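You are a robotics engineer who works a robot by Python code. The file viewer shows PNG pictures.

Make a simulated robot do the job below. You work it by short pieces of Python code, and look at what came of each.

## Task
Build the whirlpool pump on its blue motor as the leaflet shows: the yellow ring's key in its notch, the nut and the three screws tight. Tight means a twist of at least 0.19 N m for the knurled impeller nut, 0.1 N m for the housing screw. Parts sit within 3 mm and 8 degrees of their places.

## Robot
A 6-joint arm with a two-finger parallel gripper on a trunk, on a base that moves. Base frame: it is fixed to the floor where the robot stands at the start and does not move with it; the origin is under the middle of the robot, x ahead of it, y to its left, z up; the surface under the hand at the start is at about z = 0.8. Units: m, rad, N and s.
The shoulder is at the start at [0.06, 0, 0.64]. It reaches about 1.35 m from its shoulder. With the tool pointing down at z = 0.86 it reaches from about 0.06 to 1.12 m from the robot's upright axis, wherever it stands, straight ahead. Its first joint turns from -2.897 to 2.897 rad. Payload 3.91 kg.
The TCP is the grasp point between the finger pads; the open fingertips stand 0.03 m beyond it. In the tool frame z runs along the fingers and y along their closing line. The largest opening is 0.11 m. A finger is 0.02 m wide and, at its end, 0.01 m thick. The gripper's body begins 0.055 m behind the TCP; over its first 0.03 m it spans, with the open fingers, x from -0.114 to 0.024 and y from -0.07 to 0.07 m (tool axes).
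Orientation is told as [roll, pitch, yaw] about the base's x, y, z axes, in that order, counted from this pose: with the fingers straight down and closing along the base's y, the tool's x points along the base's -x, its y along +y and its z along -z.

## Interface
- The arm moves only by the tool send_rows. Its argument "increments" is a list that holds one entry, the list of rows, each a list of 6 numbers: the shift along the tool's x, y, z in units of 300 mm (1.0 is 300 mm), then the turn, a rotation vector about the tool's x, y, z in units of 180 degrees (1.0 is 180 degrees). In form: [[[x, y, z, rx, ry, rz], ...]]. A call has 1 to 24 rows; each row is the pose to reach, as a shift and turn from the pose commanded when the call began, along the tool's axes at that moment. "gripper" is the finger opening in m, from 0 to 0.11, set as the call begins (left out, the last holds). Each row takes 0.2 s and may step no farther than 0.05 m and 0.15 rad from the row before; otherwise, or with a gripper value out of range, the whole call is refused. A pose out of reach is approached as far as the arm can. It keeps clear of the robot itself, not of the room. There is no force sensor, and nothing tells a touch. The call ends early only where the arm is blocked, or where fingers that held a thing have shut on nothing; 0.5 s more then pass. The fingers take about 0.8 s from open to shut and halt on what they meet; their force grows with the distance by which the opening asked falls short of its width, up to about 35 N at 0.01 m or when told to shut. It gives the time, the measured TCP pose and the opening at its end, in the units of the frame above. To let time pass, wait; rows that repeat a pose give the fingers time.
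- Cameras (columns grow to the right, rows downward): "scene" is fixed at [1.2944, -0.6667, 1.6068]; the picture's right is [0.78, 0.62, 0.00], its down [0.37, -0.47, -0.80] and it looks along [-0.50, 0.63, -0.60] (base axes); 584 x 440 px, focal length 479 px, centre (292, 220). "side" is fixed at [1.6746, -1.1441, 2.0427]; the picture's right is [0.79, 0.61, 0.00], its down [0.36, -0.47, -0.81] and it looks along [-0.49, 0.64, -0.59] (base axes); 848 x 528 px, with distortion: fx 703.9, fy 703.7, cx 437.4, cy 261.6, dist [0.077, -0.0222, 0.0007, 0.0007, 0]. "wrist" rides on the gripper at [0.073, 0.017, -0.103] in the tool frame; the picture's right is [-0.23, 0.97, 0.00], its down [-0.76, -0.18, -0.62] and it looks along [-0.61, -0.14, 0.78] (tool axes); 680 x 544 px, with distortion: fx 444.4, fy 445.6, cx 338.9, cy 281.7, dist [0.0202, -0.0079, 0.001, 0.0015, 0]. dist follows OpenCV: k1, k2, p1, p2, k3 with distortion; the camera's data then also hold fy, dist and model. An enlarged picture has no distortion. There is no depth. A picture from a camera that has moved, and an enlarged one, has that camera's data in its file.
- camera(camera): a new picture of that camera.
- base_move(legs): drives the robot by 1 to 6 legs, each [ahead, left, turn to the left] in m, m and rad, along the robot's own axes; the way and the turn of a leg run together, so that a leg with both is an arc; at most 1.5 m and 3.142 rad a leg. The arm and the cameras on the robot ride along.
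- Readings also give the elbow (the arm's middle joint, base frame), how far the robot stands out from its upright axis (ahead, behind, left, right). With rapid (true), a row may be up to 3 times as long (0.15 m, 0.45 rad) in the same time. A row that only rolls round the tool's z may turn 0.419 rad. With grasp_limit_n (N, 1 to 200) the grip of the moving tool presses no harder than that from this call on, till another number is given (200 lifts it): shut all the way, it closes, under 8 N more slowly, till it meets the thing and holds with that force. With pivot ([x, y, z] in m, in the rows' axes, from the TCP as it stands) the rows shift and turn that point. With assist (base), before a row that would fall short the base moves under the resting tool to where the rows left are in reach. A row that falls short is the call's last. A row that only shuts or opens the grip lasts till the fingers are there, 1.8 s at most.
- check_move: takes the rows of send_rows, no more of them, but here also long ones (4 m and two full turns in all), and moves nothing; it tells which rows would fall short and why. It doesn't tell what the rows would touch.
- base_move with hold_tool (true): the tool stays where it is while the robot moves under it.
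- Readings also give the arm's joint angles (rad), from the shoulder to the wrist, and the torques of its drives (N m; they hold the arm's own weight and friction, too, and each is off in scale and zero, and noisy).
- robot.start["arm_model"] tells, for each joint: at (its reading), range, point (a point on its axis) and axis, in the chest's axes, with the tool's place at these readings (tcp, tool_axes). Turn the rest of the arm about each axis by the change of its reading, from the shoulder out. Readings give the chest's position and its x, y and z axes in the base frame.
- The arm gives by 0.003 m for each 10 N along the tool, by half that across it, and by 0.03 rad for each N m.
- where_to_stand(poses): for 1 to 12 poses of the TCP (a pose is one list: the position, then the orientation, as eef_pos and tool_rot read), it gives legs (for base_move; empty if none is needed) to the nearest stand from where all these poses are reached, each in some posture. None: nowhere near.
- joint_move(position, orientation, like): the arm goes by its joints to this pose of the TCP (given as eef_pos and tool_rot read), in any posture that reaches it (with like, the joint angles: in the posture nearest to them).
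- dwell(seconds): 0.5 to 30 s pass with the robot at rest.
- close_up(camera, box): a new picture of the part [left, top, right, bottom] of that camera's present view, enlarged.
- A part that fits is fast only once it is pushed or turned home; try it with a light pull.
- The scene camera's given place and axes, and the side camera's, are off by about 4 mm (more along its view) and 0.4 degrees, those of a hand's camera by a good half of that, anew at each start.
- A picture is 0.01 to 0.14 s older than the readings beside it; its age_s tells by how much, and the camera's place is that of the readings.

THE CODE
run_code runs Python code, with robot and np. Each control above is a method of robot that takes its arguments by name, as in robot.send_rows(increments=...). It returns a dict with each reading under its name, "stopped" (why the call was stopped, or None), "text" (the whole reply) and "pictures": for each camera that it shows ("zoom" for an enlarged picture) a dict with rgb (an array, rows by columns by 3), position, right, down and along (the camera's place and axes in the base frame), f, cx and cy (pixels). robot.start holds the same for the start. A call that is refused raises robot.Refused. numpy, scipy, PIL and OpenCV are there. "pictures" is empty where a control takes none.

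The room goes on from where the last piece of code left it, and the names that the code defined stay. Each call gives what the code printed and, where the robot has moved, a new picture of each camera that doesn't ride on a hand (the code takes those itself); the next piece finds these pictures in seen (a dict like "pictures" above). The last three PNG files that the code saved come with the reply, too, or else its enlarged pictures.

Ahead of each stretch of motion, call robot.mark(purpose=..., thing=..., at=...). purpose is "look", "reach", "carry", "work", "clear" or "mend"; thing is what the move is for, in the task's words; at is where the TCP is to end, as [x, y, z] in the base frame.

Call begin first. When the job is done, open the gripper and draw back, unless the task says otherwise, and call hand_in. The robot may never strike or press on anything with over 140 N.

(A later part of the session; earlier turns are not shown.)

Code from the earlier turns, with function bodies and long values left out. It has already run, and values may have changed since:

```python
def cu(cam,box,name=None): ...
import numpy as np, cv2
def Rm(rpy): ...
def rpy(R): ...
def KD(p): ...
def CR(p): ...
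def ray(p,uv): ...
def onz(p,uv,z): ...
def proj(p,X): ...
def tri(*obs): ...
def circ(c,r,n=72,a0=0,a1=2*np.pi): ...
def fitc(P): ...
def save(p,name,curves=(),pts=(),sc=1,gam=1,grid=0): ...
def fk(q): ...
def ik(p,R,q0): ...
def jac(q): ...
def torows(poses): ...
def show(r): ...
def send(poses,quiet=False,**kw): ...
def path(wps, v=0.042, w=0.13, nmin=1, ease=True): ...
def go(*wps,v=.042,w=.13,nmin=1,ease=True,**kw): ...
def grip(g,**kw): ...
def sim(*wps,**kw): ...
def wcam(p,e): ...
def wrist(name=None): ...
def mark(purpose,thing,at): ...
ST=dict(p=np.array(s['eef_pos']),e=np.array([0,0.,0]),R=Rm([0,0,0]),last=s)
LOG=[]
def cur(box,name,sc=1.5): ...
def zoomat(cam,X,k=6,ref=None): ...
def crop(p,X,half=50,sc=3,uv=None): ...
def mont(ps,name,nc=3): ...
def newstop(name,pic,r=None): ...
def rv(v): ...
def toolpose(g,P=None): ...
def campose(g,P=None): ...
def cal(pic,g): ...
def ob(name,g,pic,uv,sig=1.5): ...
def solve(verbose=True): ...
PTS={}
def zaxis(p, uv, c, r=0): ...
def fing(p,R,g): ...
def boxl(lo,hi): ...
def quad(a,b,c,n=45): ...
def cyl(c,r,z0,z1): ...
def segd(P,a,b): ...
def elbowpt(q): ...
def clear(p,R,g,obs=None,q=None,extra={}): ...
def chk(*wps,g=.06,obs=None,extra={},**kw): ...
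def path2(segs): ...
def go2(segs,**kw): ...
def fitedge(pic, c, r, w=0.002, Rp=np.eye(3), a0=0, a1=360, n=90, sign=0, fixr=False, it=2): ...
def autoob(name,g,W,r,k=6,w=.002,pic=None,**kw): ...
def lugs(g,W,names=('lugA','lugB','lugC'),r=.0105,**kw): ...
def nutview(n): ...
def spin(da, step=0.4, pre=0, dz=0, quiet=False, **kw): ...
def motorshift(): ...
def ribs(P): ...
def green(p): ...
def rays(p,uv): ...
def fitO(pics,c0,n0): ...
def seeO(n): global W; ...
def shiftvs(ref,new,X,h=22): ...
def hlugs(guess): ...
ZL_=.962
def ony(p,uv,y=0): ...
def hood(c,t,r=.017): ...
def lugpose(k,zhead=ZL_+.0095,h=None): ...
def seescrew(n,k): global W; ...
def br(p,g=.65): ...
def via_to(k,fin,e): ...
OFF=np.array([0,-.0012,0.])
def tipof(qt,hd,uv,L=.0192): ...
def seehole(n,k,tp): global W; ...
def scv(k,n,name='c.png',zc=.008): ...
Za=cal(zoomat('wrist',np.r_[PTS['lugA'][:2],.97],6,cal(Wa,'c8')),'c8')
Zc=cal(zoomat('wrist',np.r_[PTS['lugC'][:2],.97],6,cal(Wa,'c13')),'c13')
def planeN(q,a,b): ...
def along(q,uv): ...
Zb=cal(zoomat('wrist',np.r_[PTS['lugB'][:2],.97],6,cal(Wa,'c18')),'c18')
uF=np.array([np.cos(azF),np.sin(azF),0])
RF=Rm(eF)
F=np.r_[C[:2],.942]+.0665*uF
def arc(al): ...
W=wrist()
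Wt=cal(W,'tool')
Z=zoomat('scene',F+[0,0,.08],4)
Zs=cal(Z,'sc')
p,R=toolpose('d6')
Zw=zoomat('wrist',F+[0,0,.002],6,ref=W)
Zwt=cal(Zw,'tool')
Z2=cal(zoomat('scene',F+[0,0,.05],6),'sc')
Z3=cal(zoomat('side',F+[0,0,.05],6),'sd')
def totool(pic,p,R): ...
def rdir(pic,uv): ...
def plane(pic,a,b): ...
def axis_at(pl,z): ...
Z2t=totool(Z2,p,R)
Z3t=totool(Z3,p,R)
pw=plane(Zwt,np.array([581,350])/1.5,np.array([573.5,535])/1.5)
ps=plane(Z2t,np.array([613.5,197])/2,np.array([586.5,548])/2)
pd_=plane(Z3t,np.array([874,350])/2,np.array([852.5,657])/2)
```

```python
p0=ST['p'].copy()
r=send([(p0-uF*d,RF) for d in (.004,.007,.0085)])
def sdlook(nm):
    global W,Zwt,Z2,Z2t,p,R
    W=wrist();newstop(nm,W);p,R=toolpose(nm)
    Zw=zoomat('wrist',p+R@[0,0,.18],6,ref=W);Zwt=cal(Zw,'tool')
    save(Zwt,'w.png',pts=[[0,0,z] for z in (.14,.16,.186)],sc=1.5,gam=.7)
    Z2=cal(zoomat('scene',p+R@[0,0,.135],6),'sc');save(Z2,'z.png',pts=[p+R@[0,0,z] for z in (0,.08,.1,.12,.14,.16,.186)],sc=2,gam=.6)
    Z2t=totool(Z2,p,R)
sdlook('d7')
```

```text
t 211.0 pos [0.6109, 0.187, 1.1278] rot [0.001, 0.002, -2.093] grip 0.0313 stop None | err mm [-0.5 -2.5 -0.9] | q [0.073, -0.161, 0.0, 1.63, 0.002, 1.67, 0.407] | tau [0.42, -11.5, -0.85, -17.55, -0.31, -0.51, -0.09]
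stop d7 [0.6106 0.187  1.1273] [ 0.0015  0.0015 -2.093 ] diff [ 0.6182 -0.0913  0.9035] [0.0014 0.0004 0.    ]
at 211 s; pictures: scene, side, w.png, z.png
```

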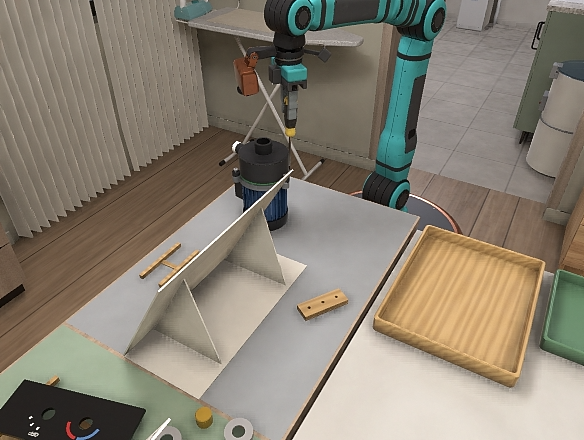

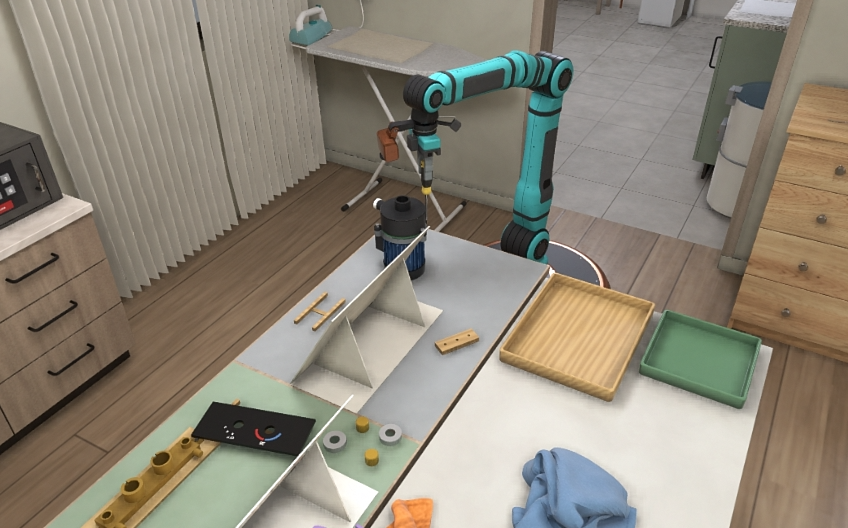

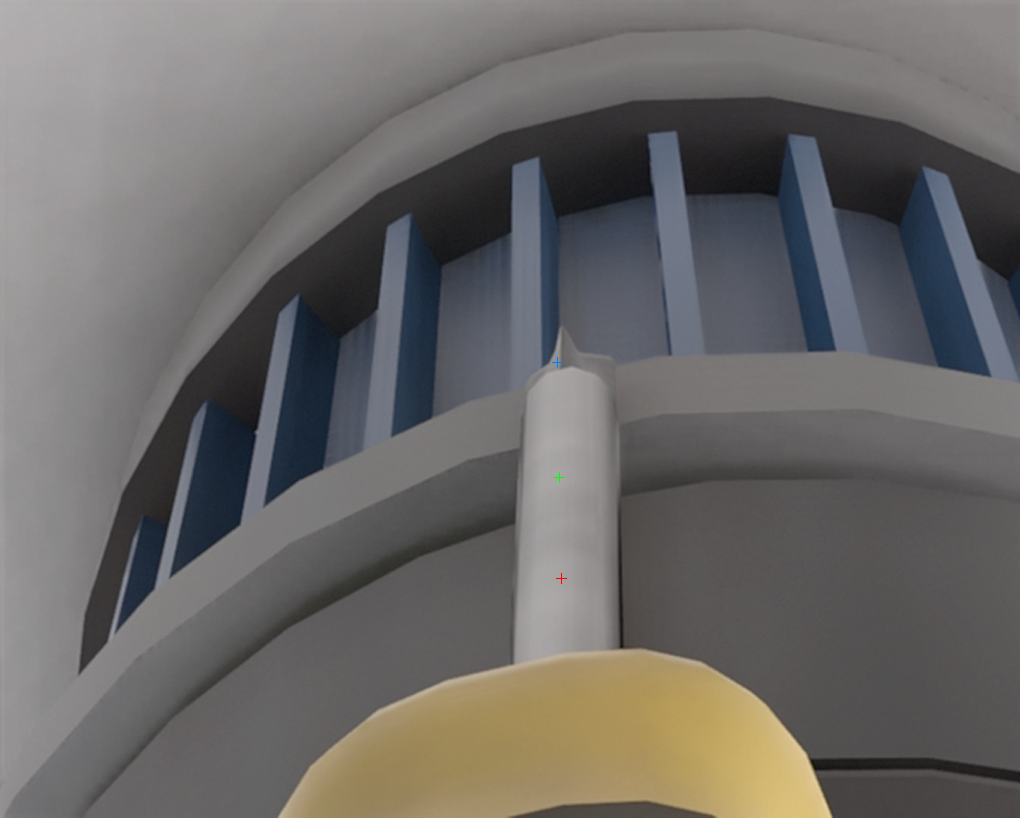

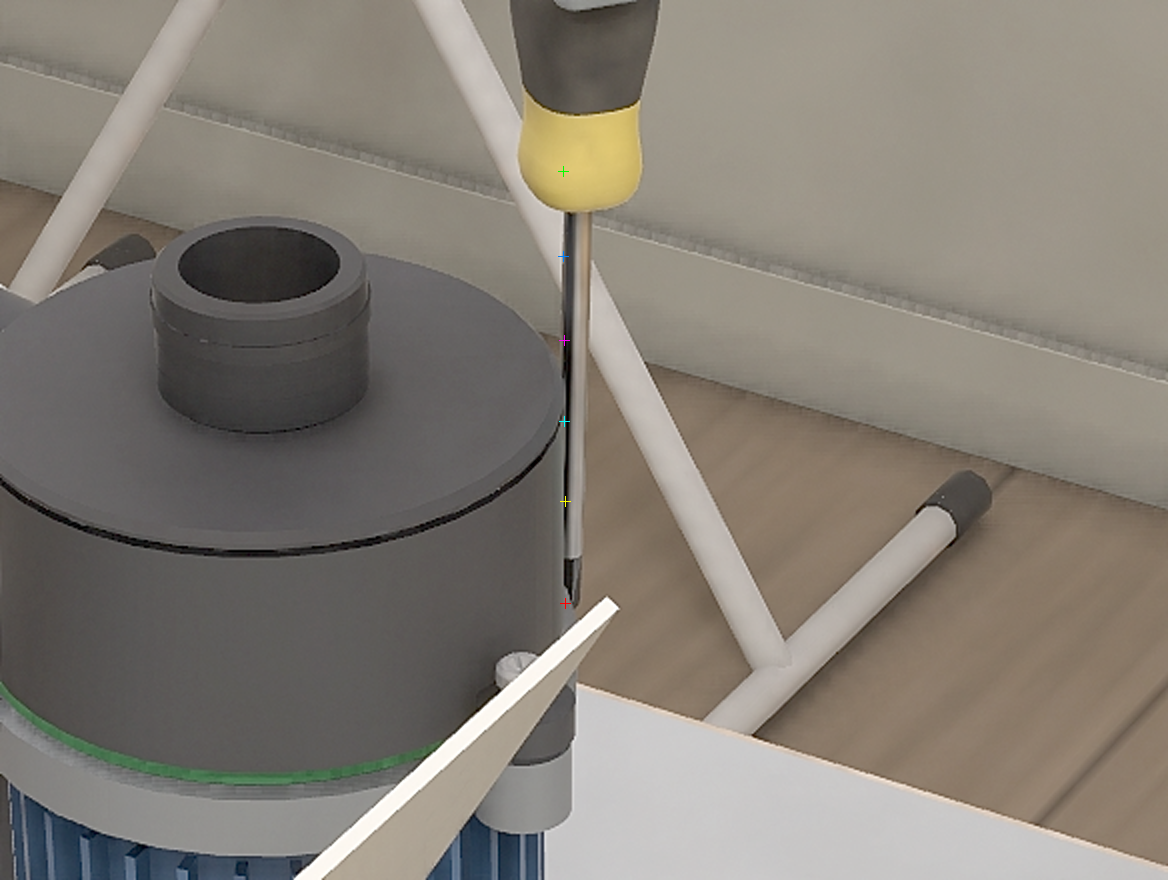

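```python
ZH=ZL_+.009
def crossang(Z,ends,z=ZH):
    E=[onz(Z,e,z) for e in ends];E=[np.array(e).ravel() for e in E]
    a=[np.degrees(np.arctan2(*(E[i+1]-E[i])[[1,0]]))%90 for i in (0,2)]
    return np.round(a,1),np.mean(E,0),[round(np.linalg.norm(E[i+1]-E[i])*1e3,1) for i in (0,2)]
print('A',crossang(Za,[(291,274),(376,282),(336,238),(327,316)]),PTS['lugA'])
print('C',crossang(Zc,[(299,311),(375,272),(356,323),(316,261)]),PTS['lugC'])
print('B',crossang(Zb,[(295,275),(374,291),(324,317),(346,249)]),PTS['lugB'])
Zb2=cal(zoomat('wrist',np.r_[PTS['lugB'][:2],ZH],8,ref=W),'d7');Zc2=cal(zoomat('wrist',np.r_[PTS['lugC'][:2],ZH],8,ref=W),'d7')
save(Zb2,'b.png',pts=[np.r_[PTS['lugB'][:2],ZH]],sc=1.5);save(Zc2,'c.png',pts=[np.r_[PTS['lugC'][:2],ZH]],sc=1.5)
pw=plane(Zwt,np.array([569,405])/1.5,np.array([566,650])/1.5)
ps=plane(Z2t,np.array([577,215])/2,np.array([573,556])/2)
print([ (axis_at([pw,ps],z)*1e3).round(1) for z in (0.02,.085,.17,.186)])
def apex(Z,uv,z=.179):
    d=rdir(Z,uv);o=np.array(Z['position']);return o+d*(z-o[2])/d[2]-[.003,0,0]
print(apex(Zwt,np.array([563,326])/1.5)*1e3)
```

```text
A (array([32.2, 35.4]), array([0.5324, 0.069 , 0.971 ]), [np.float64(6.3), np.float64(6.4)]) [0.5322 0.0695 0.9522]
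C (array([49.3, 49.1]), array([0.537 , 0.1882, 0.971 ]), [np.float64(6.5), np.float64(6.3)]) [0.5369 0.1891 0.9522]
B (array([60. , 62.4]), array([0.6493, 0.1254, 0.971 ]), [np.float64(6.4), np.float64(6.2)]) [0.6494 0.1249 0.9522]
[array([ 4. , -0.1, 20. ]), array([ 2.9,  0.4, 85. ]), array([  1.5,   1. , 170. ]), array([  1.2,   1.1, 186. ])]
[  0.8802   1.1986 179.    ]
at 211 s; pictures: b.png, c.png
```

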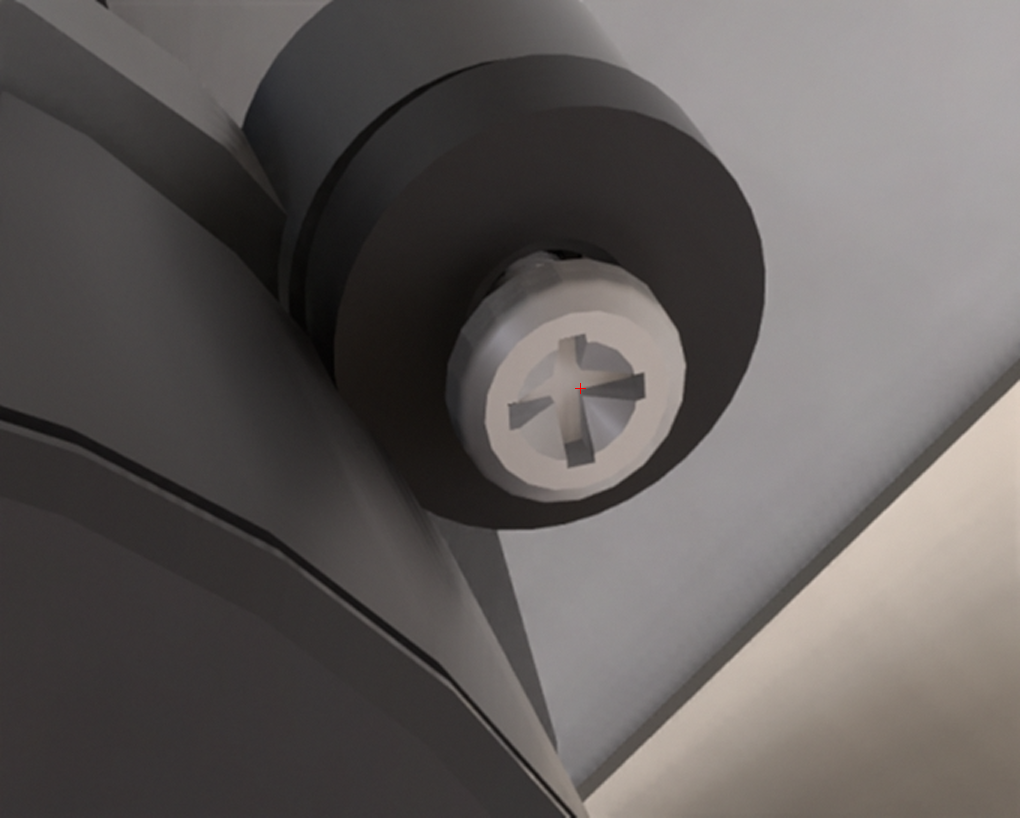

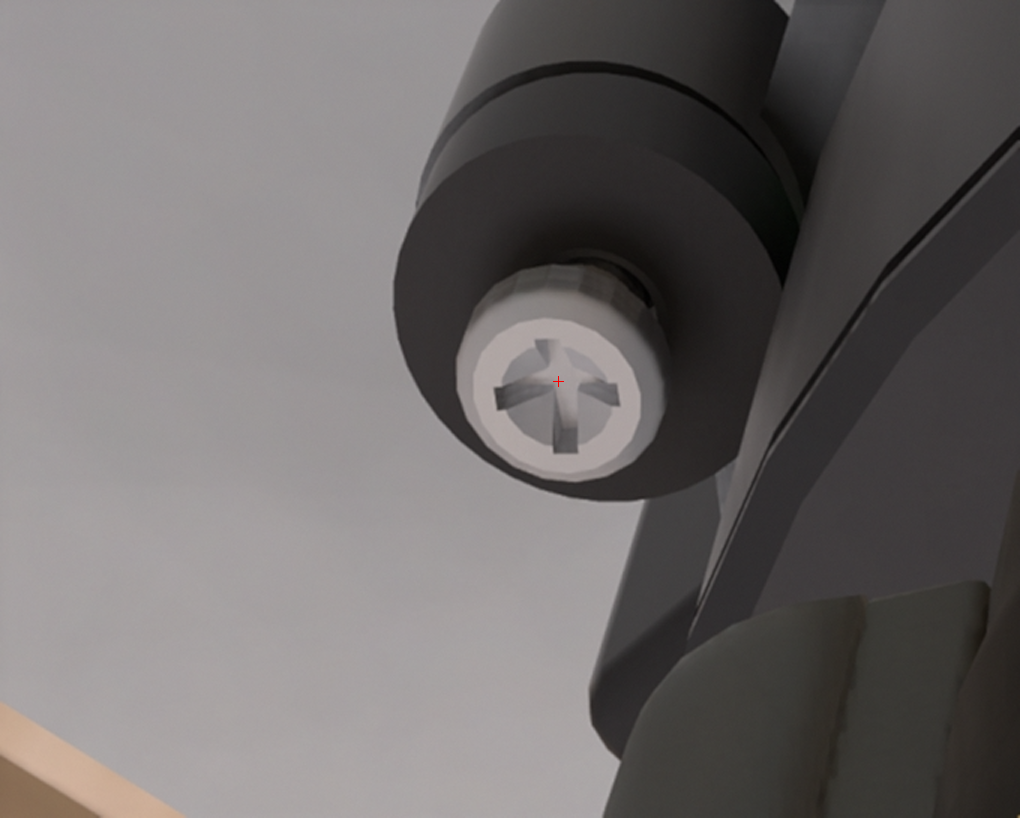

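```python
print('B',crossang(Zb2,np.array([(510,417),(644,386),(573,336),(581,465)])/1.5));print('C',crossang(Zc2,np.array([(496,399),(619,394),(546,339),(566,453)])/1.5))
HB=np.array([.6493,.1249,ZH]);HA=np.array([.5323,.0692,ZH]);HC=np.array([.5368,.1885,ZH])
LT=.186
Cc=np.array(PTS['tip'][:2])
def polar(p1,y1,n,bulge,zfrac=.6,y0=None):
    p0=ST['p'];y0=ST['e'][2]
    a0,a1=[np.arctan2(*(q[:2]-Cc)[::-1]) for q in (p0,p1)];r0,r1=[np.linalg.norm(q[:2]-Cc) for q in (p0,p1)]
    da=(a1-a0+np.pi)%(2*np.pi)-np.pi;P=[]
    sm=lambda t:(lambda t:t*t*(3-2*t))(min(max(t,0),1))
    for i in range(1,n+1):
        t=i/n;s=sm(t);a=a0+da*s;rr=r0+(r1-r0)*s+bulge*np.sin(np.pi*t)**1.5
        P.append((np.r_[Cc+rr*np.array([np.cos(a),np.sin(a)]),p0[2]+(p1[2]-p0[2])*sm(t/zfrac)],Rm([0,0,y0+(y1-y0)*t])))
    return P
yB=np.radians(61)
pB=HB+[0,0,LT+.006]-OFF
P=polar(pB,yB,22,.016)
q=np.array(ST['last']['joint angles'])
for pp,RR in P: q,er=ik(pp,RR,q)
print(q.round(2))
mark('carry','screwdriver',pB)
r=send(P,gripper=0.,grasp_limit_n=200);ST['e']=np.array([0,0,yB])
def tiplook(nm,H,cam='side'):
    global W,Zwt,Zww,Z2,Z2t,p,R
    W=wrist();newstop(nm,W);p,R=toolpose(nm)
    Zw=zoomat('wrist',p+R@[0,0,.183],9,ref=W);Zwt=cal(Zw,'tool');Zww=cal(Zw,nm)
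    save(Zwt,'w.png',pts=[[0,0,.186]],sc=1.5,gam=.8)
    Z2=crop(cal(zoomat(cam,H+[0,0,.01],7),{'side':'sd','scene':'sc'}[cam]),H+[0,0,.005],70,5);save(Z2,'z.png',pts=[p+R@[0,0,.186],H],gam=.6)
    Z2t=totool(Z2,p,R)
tiplook('e1',HB)
```

```text
B (array([60.8, 60.5]), array([0.6489, 0.1245, 0.971 ]), [np.float64(6.4), np.float64(6.5)])
C (array([49.6, 49.6]), array([0.5362, 0.1887, 0.971 ]), [np.float64(6.5), np.float64(6.4)])
[-0.01 -0.05  0.    1.46 -0.    1.73 -2.67]
t 215.9 pos [0.6484, 0.1244, 1.1621] rot [-0.003, -0.003, 1.066] grip 0.0312 stop None | err mm [-0.9 -1.7 -0.9] | q [-0.009, -0.051, 0.0, 1.456, 0.005, 1.735, -2.67] | tau [-0.43, -16.2, -0.74, -17.46, -0.12, 0.0, -0.02]
stop e1 [0.649  0.1248 1.1625] [-0.004  -0.0029  1.0667] diff [-1.1883 -0.8558 -0.7917] [ 0.0011  0.0016 -0.0015]
at 216 s; pictures: scene, side, w.png, z.png
```

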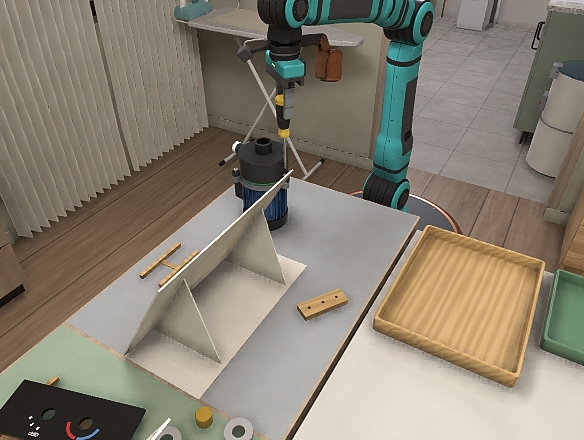

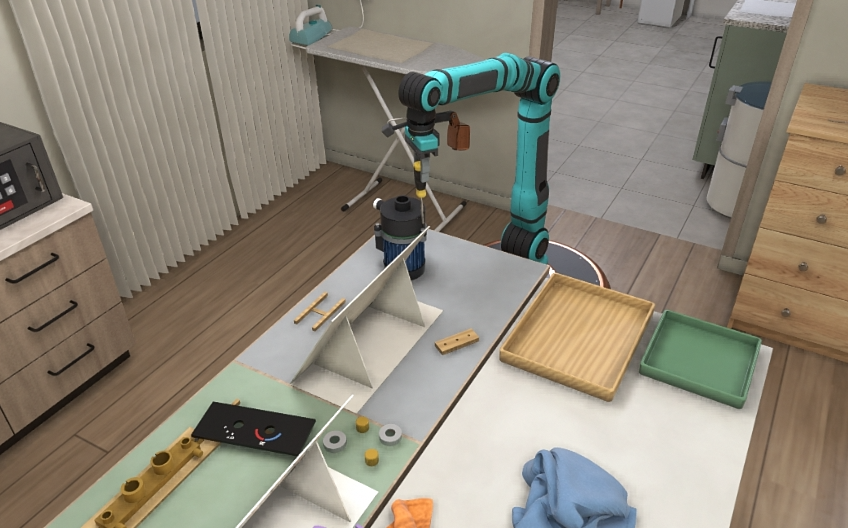

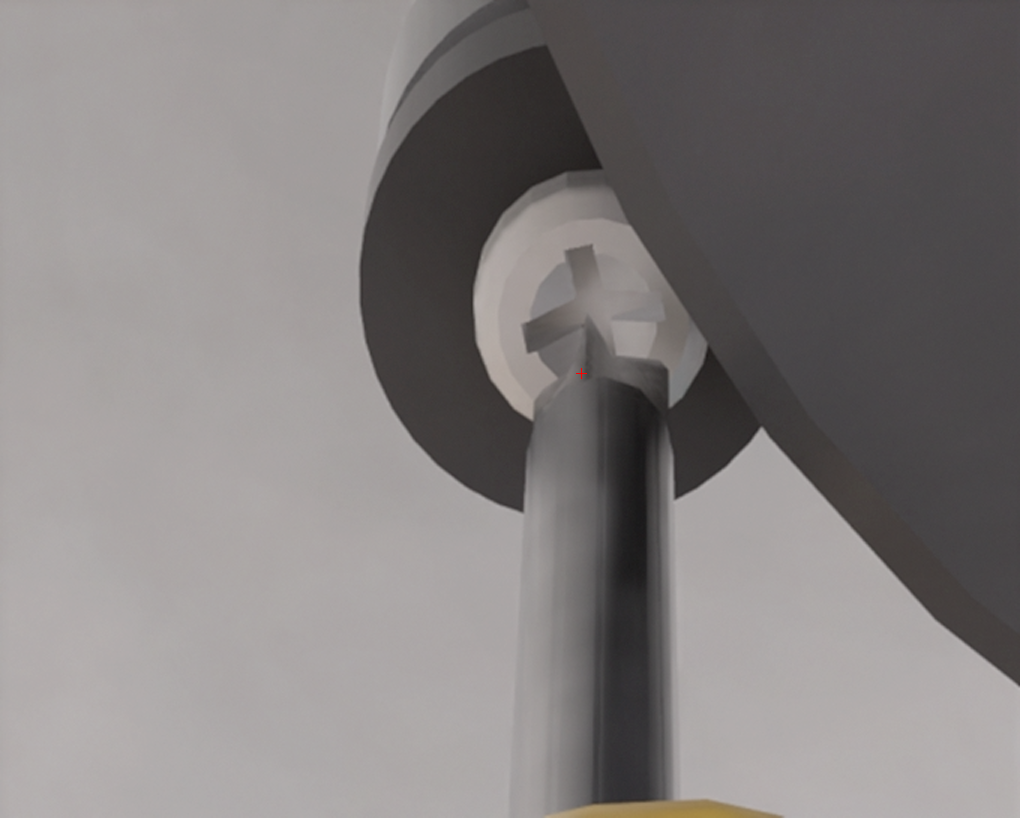

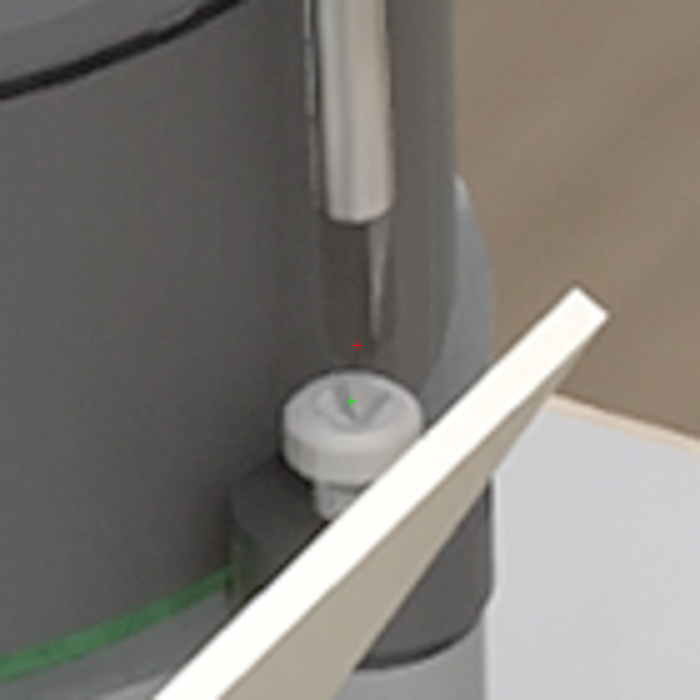

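```python
print('apex',apex(Zwt,np.array([587,317])/1.5)*1e3, 'head in tool',R.T@(np.ravel(onz(Zww,np.array([594,319])/1.5,ZH))-p)*1e3)
p0=ST['p'].copy();R0=ST['R']
d=R0@[.0005,0,0]
mark('work','housing screw',p0+[0,0,-.0105])
r=send([(p0+d+[0,0,-z],R0) for z in (.004,.008,.0105)])
tiplook('e2',HB)
```

```text
apex [  0.9871   1.09   179.    ] head in tool [  0.7604   0.772  191.4929]
t 216.8 pos [0.6493, 0.1241, 1.1562] rot [-0.001, -0.003, 1.065] grip 0.0312 stop None | err mm [ 0.2 -1.6  3.7] | q [-0.009, -0.051, 0.0, 1.47, 0.003, 1.723, -2.669] | tau [0.18, -12.55, -0.75, -13.51, 0.01, -0.12, -0.09]
stop e2 [0.6492 0.1246 1.1561] [ 0.0001 -0.0038  0.5341] diff [ 0.2109 -1.0243  0.1148] [-0.0028 -0.0005  1.0618]
at 217 s; pictures: scene, side, w.png, z.png
```

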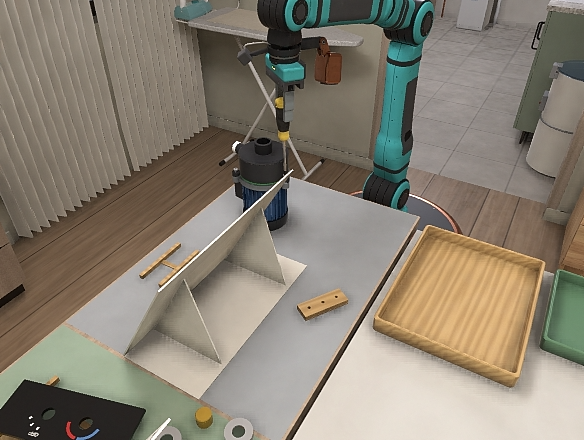

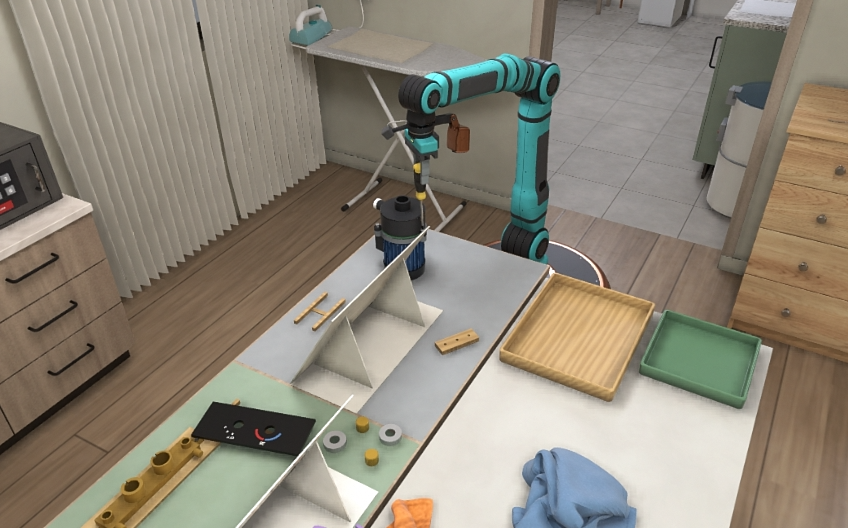

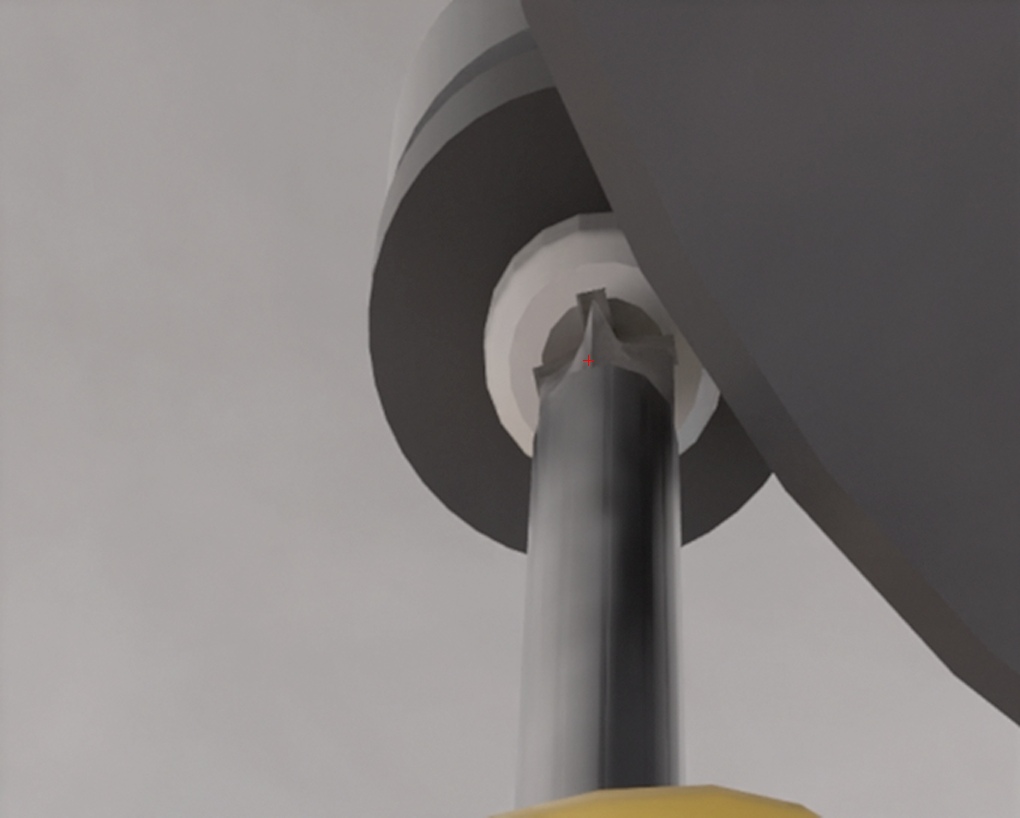

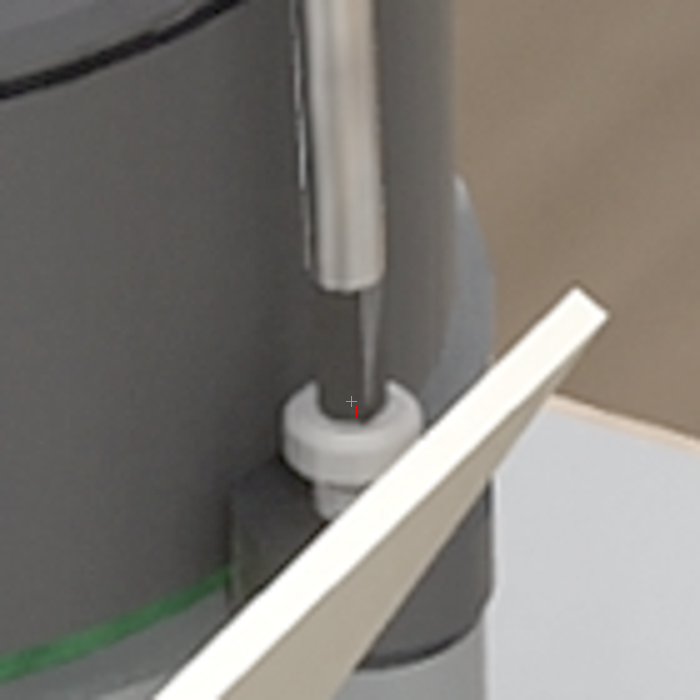

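```python
print(Rm([0,0,0]).round(3))
R0=np.diag([-1.,1,-1])
print(Rm([0,0,0]).round(3),np.abs(Rm(ST['e'])-ST['R']).max(),rpy(ST['R']),ST['e'])
# which globals do my helpers use?
import types
used=set()
for nm in ('send','go','path','path2','go2','grip','spin','torows','mark','chk','clear','ik','fk','wrist','newstop','toolpose','cal','cu','zoomat','crop','save','proj','ray','onz','tri','Rm','rpy','rv','show','motorshift','shiftvs','mont','fitedge','circ'):
    def walk(c):
        used.update(n for n in c.co_names if n in globals() and not callable(globals()[n]) and not isinstance(globals()[n],types.ModuleType))
        for k in c.co_consts:
            if isinstance(k,types.CodeType): walk(k)
    walk(globals()[nm].__code__)
print(used)
ST['e']=np.array([0,0,yB])
assert np.abs(Rm(ST['e'])-ST['R']).max()<1e-6
def rowsend(rows,**kw):
    # rows: (dx,dy,dz in base m, roll about tool z) from the commanded pose
    Rc=ST['R'];L=[[float(v) for v in np.r_[Rc.T@np.array(x[:3])/.3,0,0,x[3]/np.pi]] for x in rows]
    r=robot.send_rows(increments=[L],**kw);ST['last']=r;LOG.append({k:v for k,v in r.items() if k!='pictures'})
    if r['stopped']:
        print(r['text']);e=np.array(r['tool_rot']);ST['p']=np.array(r['eef_pos']);ST['R']=Rm(e);ST['e']=e
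    else:
        da=rows[-1][3];ST['p']=ST['p']+np.array(rows[-1][:3]);ST['R']=Rc@rv([0,0,da]);e=rpy(ST['R']);y=ST['e'][2]-da;e[2]+=2*np.pi*round((y-e[2])/2/np.pi);ST['e']=e
    show(r);return r
def turnrows(sh,a0,a1,step=.41):
    n=int(np.ceil(abs(a1-a0)/step));return [(*sh,a0+(a1-a0)*(i+1)/n) for i in range(n)]
sh=ST['R']@[.0006,.0007,0]
r=rowsend([(*sh,.14)]+turnrows(sh,.14,5.45));TB=5.45
tiplook('e3',HB)
```

```text
[[-0.485 -0.875  0.   ]
 [-0.875  0.485  0.   ]
 [ 0.     0.    -1.   ]]
[[-1.  0.  0.]
 [ 0.  1.  0.]
 [ 0.  0. -1.]] 0.0 [0.     0.     1.0647] [0.     0.     1.0647]
{'LOG', 'x', 'MR', 'STOP', 'SC', 'T', 'ST', 'PTS', 'PAR', 'OB', 'SD', 'R0', 'AM', 'MP', 'r_', 'robot', 'BOX'}
t 220.1 pos [0.6483, 0.125, 1.1548] rot [-0.005, 0.0, 1.903] grip 0.0312 stop None | err mm [ 0.1 -0.5  2.3] | q [-0.005, -0.052, 0.0, 1.473, 0.009, 1.719, 2.773] | tau [-0.33, -12.25, -1.0, -13.41, -0.44, -0.14, -0.06]
stop e3 [0.6484 0.1255 1.155 ] [-0.0061  0.0015  1.9033] diff [-0.2216 -1.0897 -0.4001] [ 0.0022  0.003  -0.0006]
at 220 s; pictures: scene, side, w.png, z.png
```

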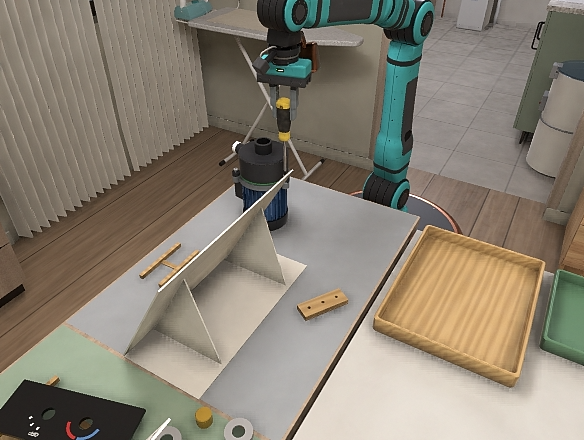

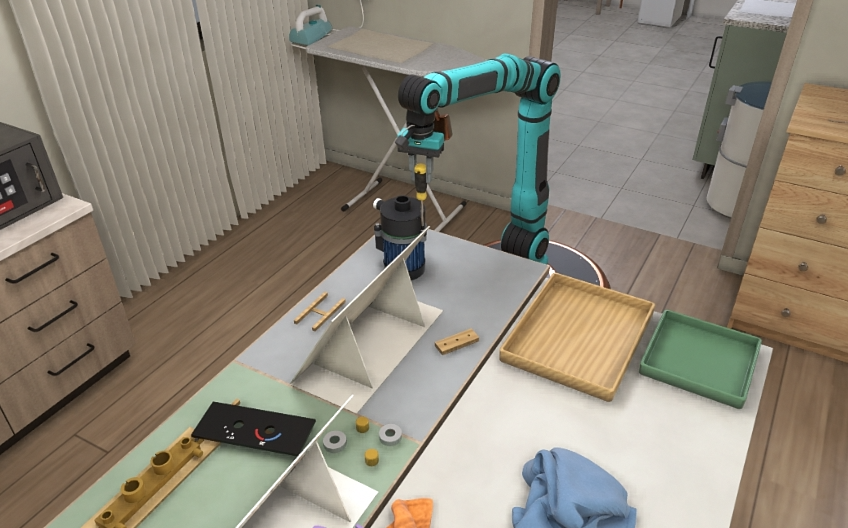

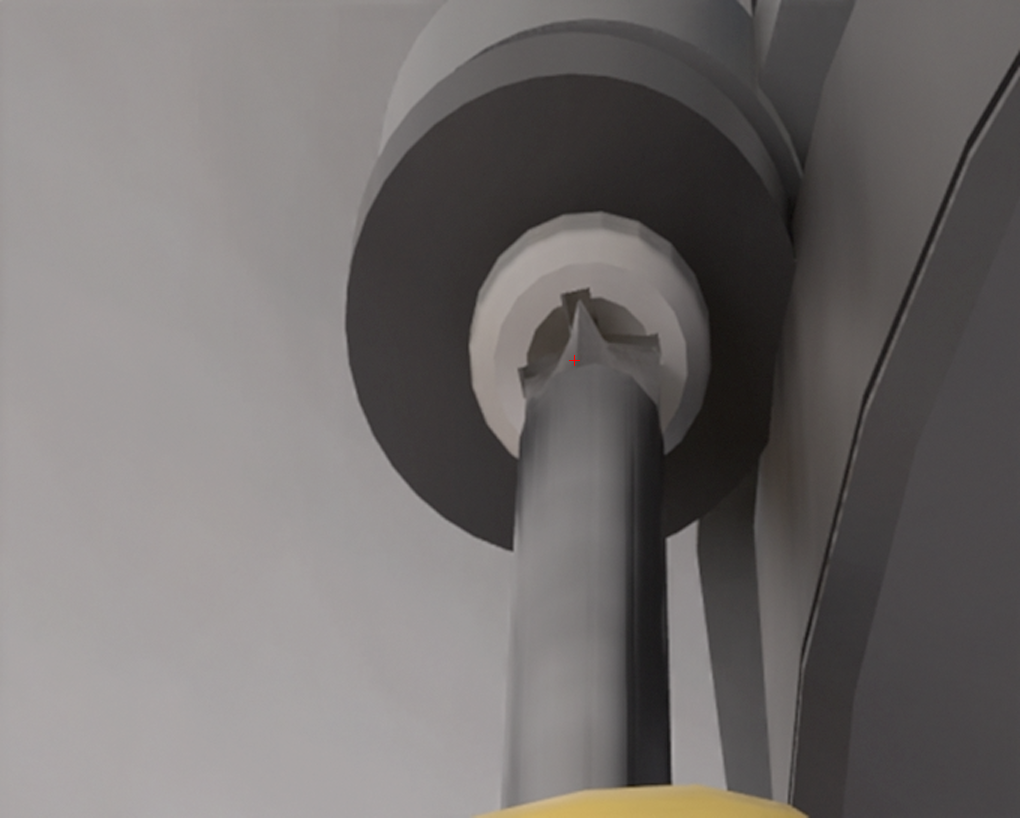

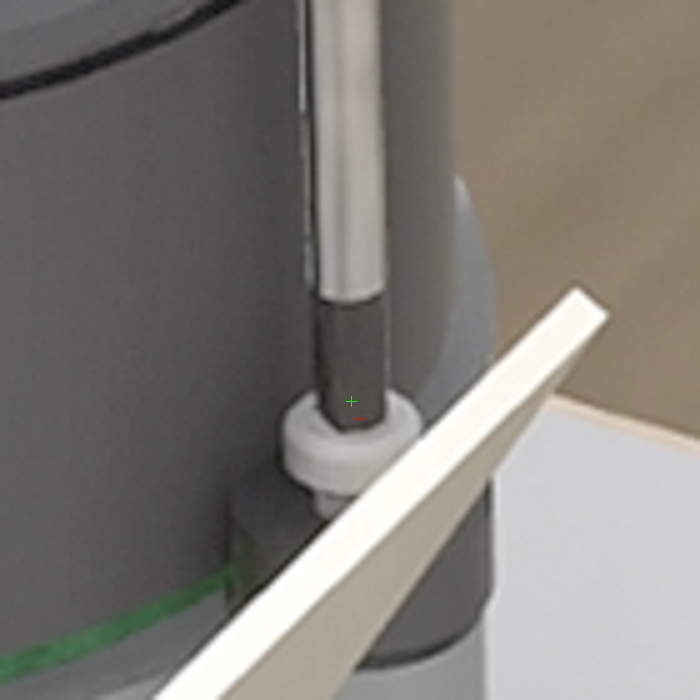

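```python
print('px/mm',(proj(Z2,HB)-proj(Z2,HB+[0,0,.001])))
ZS={'B':[Z2]}
ECC=np.array([.0007,.0008,0])
Q3=1.5*np.pi
def rewind(adv=.0008,lift=.0075,back=Q3):
    # lift out, wind back, set in again (commanded height ends adv lower)
    R1=ST['R']@rv([0,0,-back]);s=-(R1@ECC);s[2]=0
    up=np.array([0,0,lift])
    rows=[(0,0,lift-.001,0),(*(s+up),-.12)]+turnrows(s+up,-.12,-back+.05,.415)+[(*(s+up-[0,0,.002]),-back),(*(s+[0,0,-adv]),-back)]
    r=rowsend(rows);ST['s']=s;return r
def stroke(a=Q3,dz=0):
    sh=-ST.pop('s',np.zeros(3))+[0,0,-dz]
    return rowsend([(*sh,min(.14,a))]+(turnrows(sh,.14,a,.417) if a>.14 else []))
r=rewind(.001)
tiplook('e4',HB);ZS['B'].append(Z2)
```

```text
px/mm [[ 0.1758 10.4961]]
t 223.5 pos [0.649, 0.1242, 1.1554] rot [-0.002, 0.001, 0.327] grip 0.0312 stop None | err mm [-0.1 -0.7  3.9] | q [-0.01, -0.051, 0.0, 1.471, 0.002, 1.717, -1.932] | tau [-0.17, -11.75, -0.71, -12.36, 0.16, -0.15, -0.11]
stop e4 [0.6495 0.1241 1.1553] [-0.0018 -0.0002  0.3287] diff [-0.949   0.1053  0.1757] [-0.0011  0.0021 -0.0035]
at 224 s; pictures: scene, side, w.png, z.png
```

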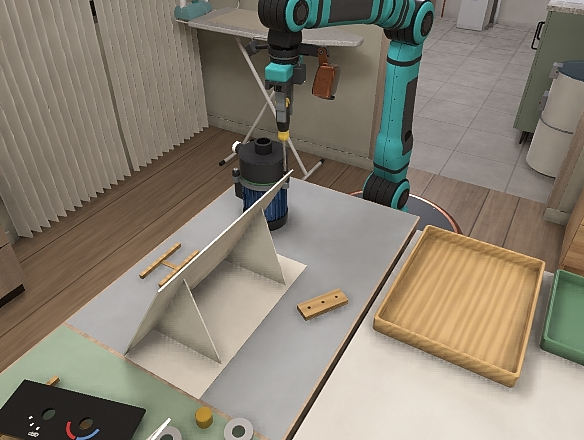

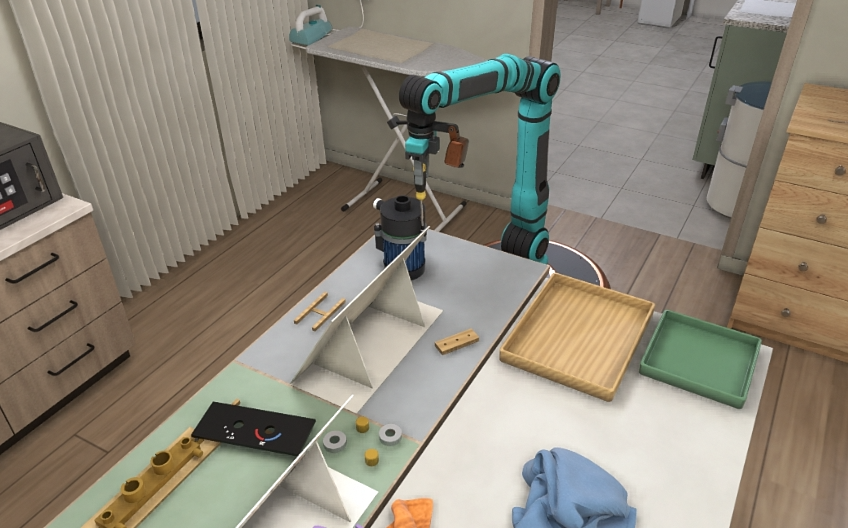

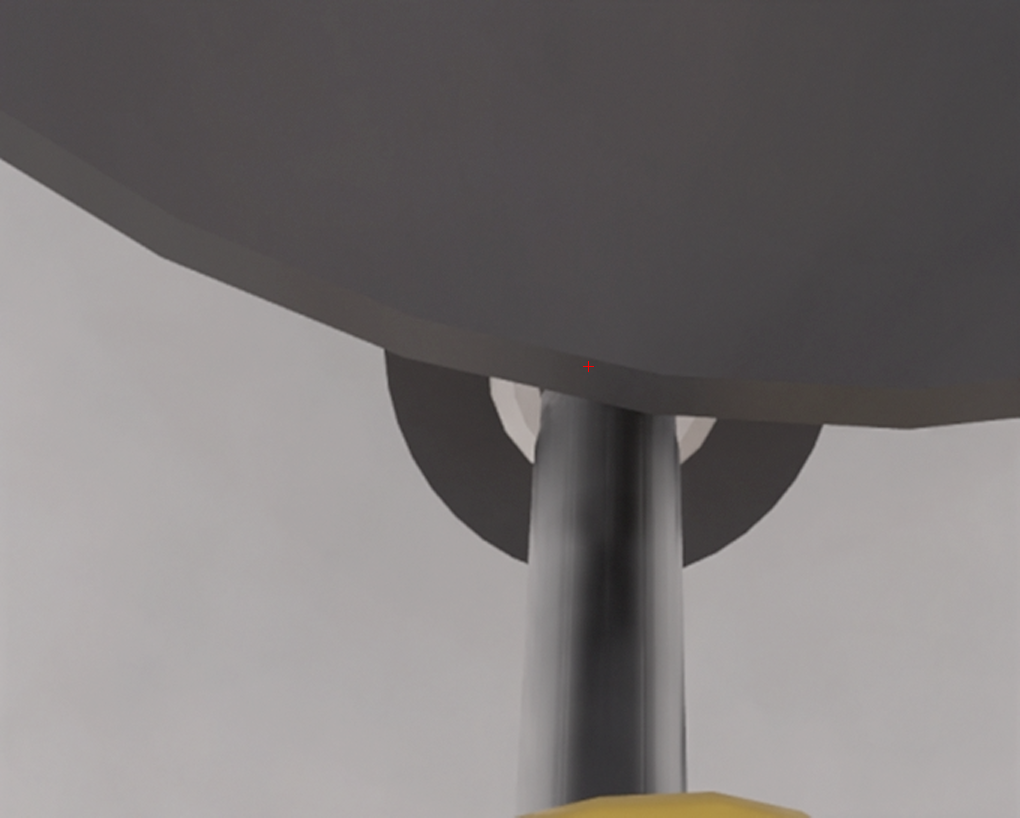

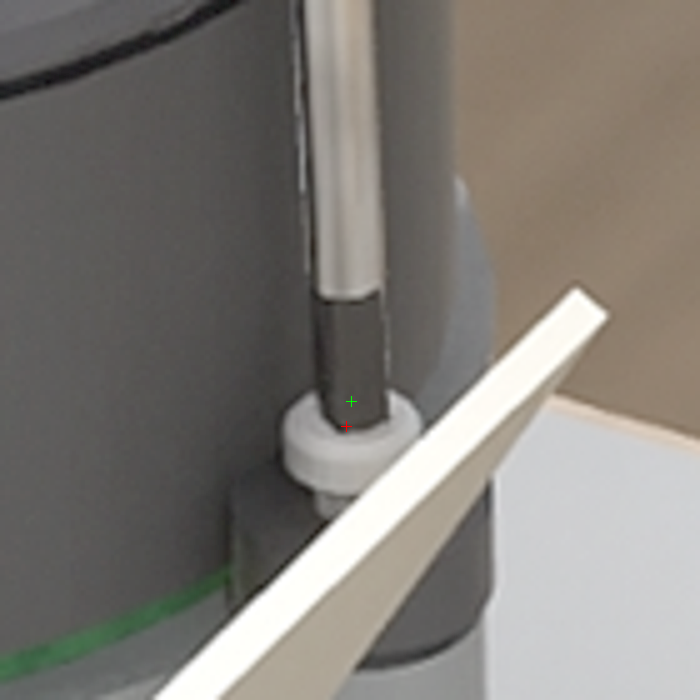

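```python
def headshift(Za_,Zb_,box=(278,395,318,500)):
    l,t,rr,b=box
    A=cv2.cvtColor(Za_['rgb'],cv2.COLOR_RGB2GRAY).astype(np.float32);B=cv2.cvtColor(Zb_['rgb'],cv2.COLOR_RGB2GRAY).astype(np.float32)
    m=cv2.matchTemplate(B[t-15:b+60,l-10:rr+10],A[t:b,l:rr],cv2.TM_CCOEFF_NORMED);_,v,_,loc=cv2.minMaxLoc(m)
    return loc[0]-10,loc[1]-15,round(v,2)
import cv2
r=stroke();TB+=Q3
tiplook('e5',HB);ZS['B'].append(Z2);print(TB,headshift(ZS['B'][0],Z2))
hs=headshift(ZS['B'][0],Z2)[1]
if not r['stopped'] and 5<hs<12:
    r=rewind(.0008);r=stroke();TB+=Q3
    tiplook('e6',HB);ZS['B'].append(Z2);print(TB,headshift(ZS['B'][0],Z2))
```

```text
t 226.5 pos [0.6471, 0.125, 1.1545] rot [-0.009, 0.003, 1.902] grip 0.0312 stop None | err mm [-1.1 -0.5  3. ] | q [-0.005, -0.052, 0.0, 1.475, 0.009, 1.719, 2.773] | tau [0.26, -13.93, -0.73, -14.46, -0.34, -0.23, -0.06]
stop e5 [0.648  0.1251 1.1536] [-0.0083  0.002   1.9032] diff [-1.7243 -0.1053  1.8372] [-0.0015 -0.0021 -0.0024]
10.16238898038469 (0, 8, 0.99)
t 229.9 pos [0.6499, 0.1237, 1.1542] rot [-0.004, 0.006, 0.329] grip 0.0312 stop None | err mm [ 0.8 -1.2  3.5] | q [-0.012, -0.054, 0.0, 1.475, -0.003, 1.714, -1.929] | tau [-0.39, -11.59, -0.64, -12.73, 0.37, -0.06, -0.1]
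t 232.8 pos [0.6472, 0.1252, 1.1541] rot [-0.011, 0.004, 1.903] grip 0.0312 stop None | err mm [-1.  -0.3  3.4] | q [-0.005, -0.052, 0.0, 1.477, 0.009, 1.716, 2.773] | tau [0.71, -11.61, -0.71, -14.02, -0.61, -0.31, -0.1]
stop e6 [0.6473 0.1259 1.1537] [-0.0094  0.0038  1.9022] diff [-0.2592 -1.3741  0.8269] [ 0.0007 -0.0032  0.0017]
14.87477796076938 (0, 16, 0.99)
at 233 s; pictures: scene, side, w.png, z.png
```

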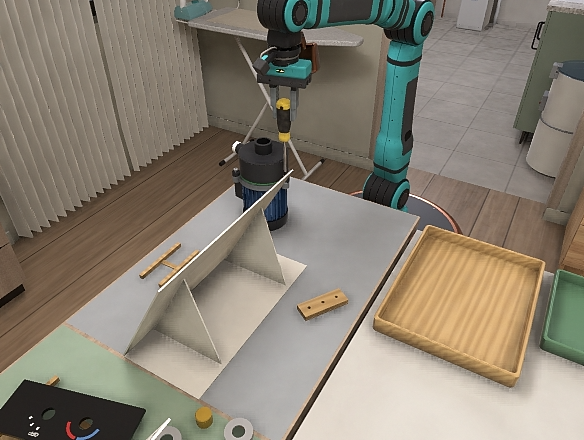

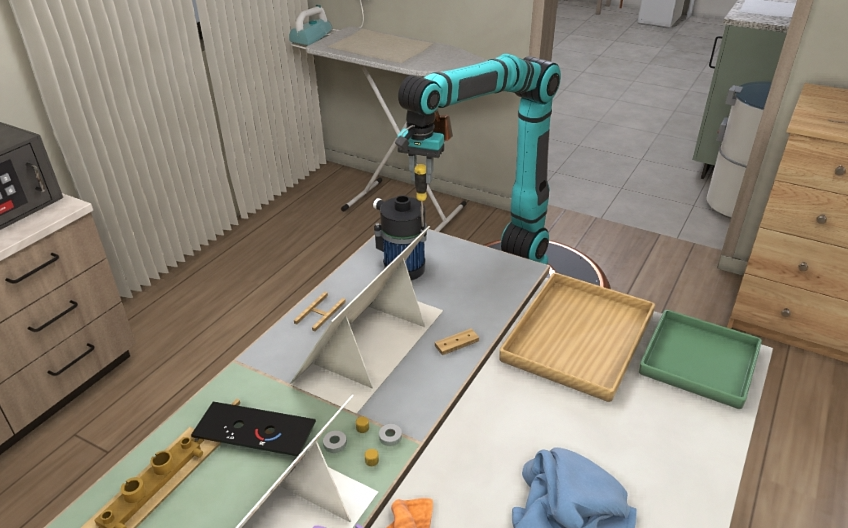

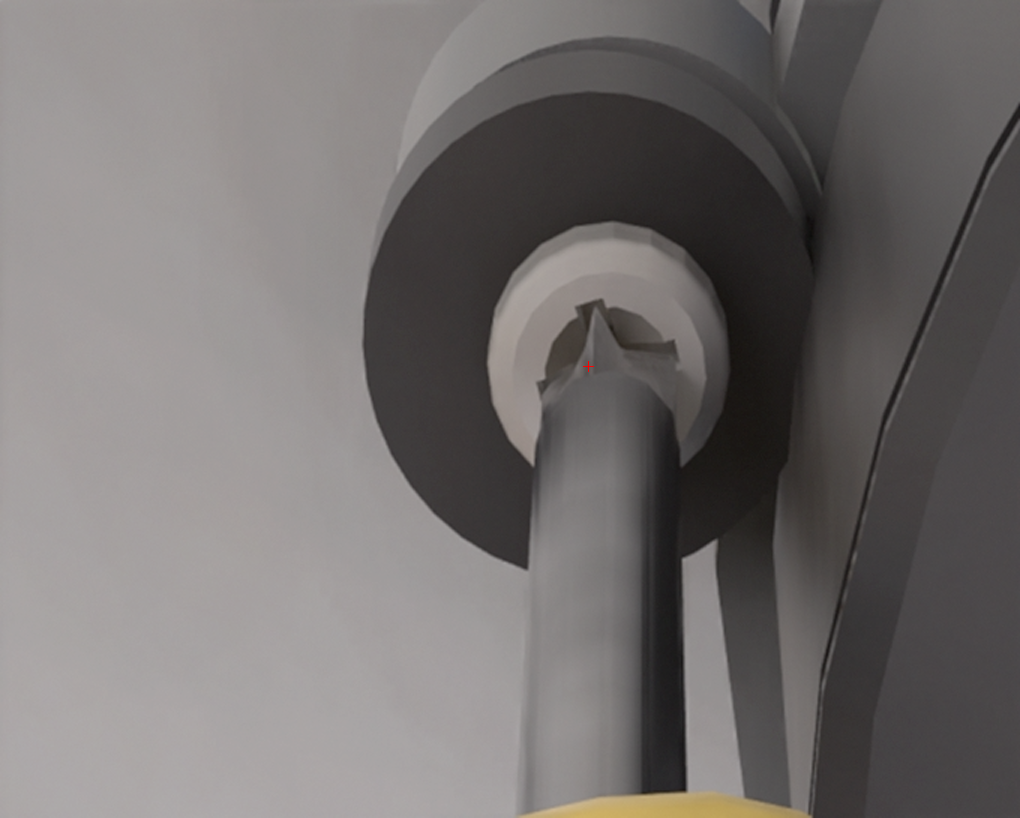

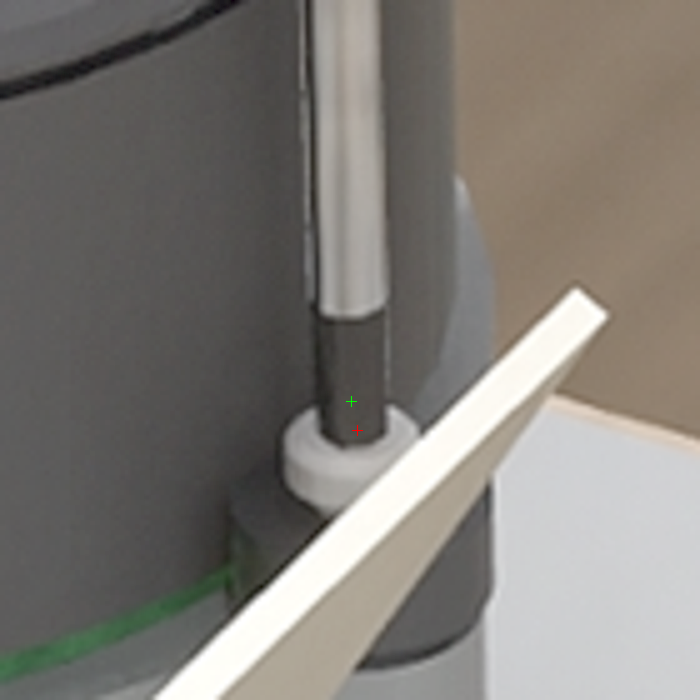

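```python
r=rewind(.0006);r=stroke();TB+=Q3
tiplook('e7',HB);ZS['B'].append(Z2);print(TB,headshift(ZS['B'][0],Z2))
save(Z2,'z.png',curves=[circ(np.r_[HB[:2],ZL_],.0055),circ(np.r_[HB[:2],ZL_],.0098)],gam=.5)
```

```text
t 236.2 pos [0.65, 0.1252, 1.1539] rot [-0.006, 0.004, 0.329] grip 0.0312 stop None | err mm [0.9 0.3 3.8] | q [-0.012, -0.054, 0.0, 1.478, -0.002, 1.71, -1.93] | tau [-0.25, -11.21, -0.84, -13.24, 0.17, 0.05, -0.12]
t 239.0 pos [0.6484, 0.1261, 1.1524] rot [-0.008, 0.003, 1.901] grip 0.0312 stop None | err mm [0.2 0.6 2.3] | q [-0.005, -0.054, 0.0, 1.478, 0.01, 1.714, 2.775] | tau [0.33, -12.79, -0.7, -13.35, -0.26, -0.17, -0.1]
stop e7 [0.6489 0.1258 1.152 ] [-0.0078  0.0037  1.9011] diff [-0.9741  0.5169  0.8936] [ 0.0015  0.     -0.0003]
19.58716694115407 (1, 24, 0.99)
at 239 s; pictures: scene, side, w.png, z.png
```

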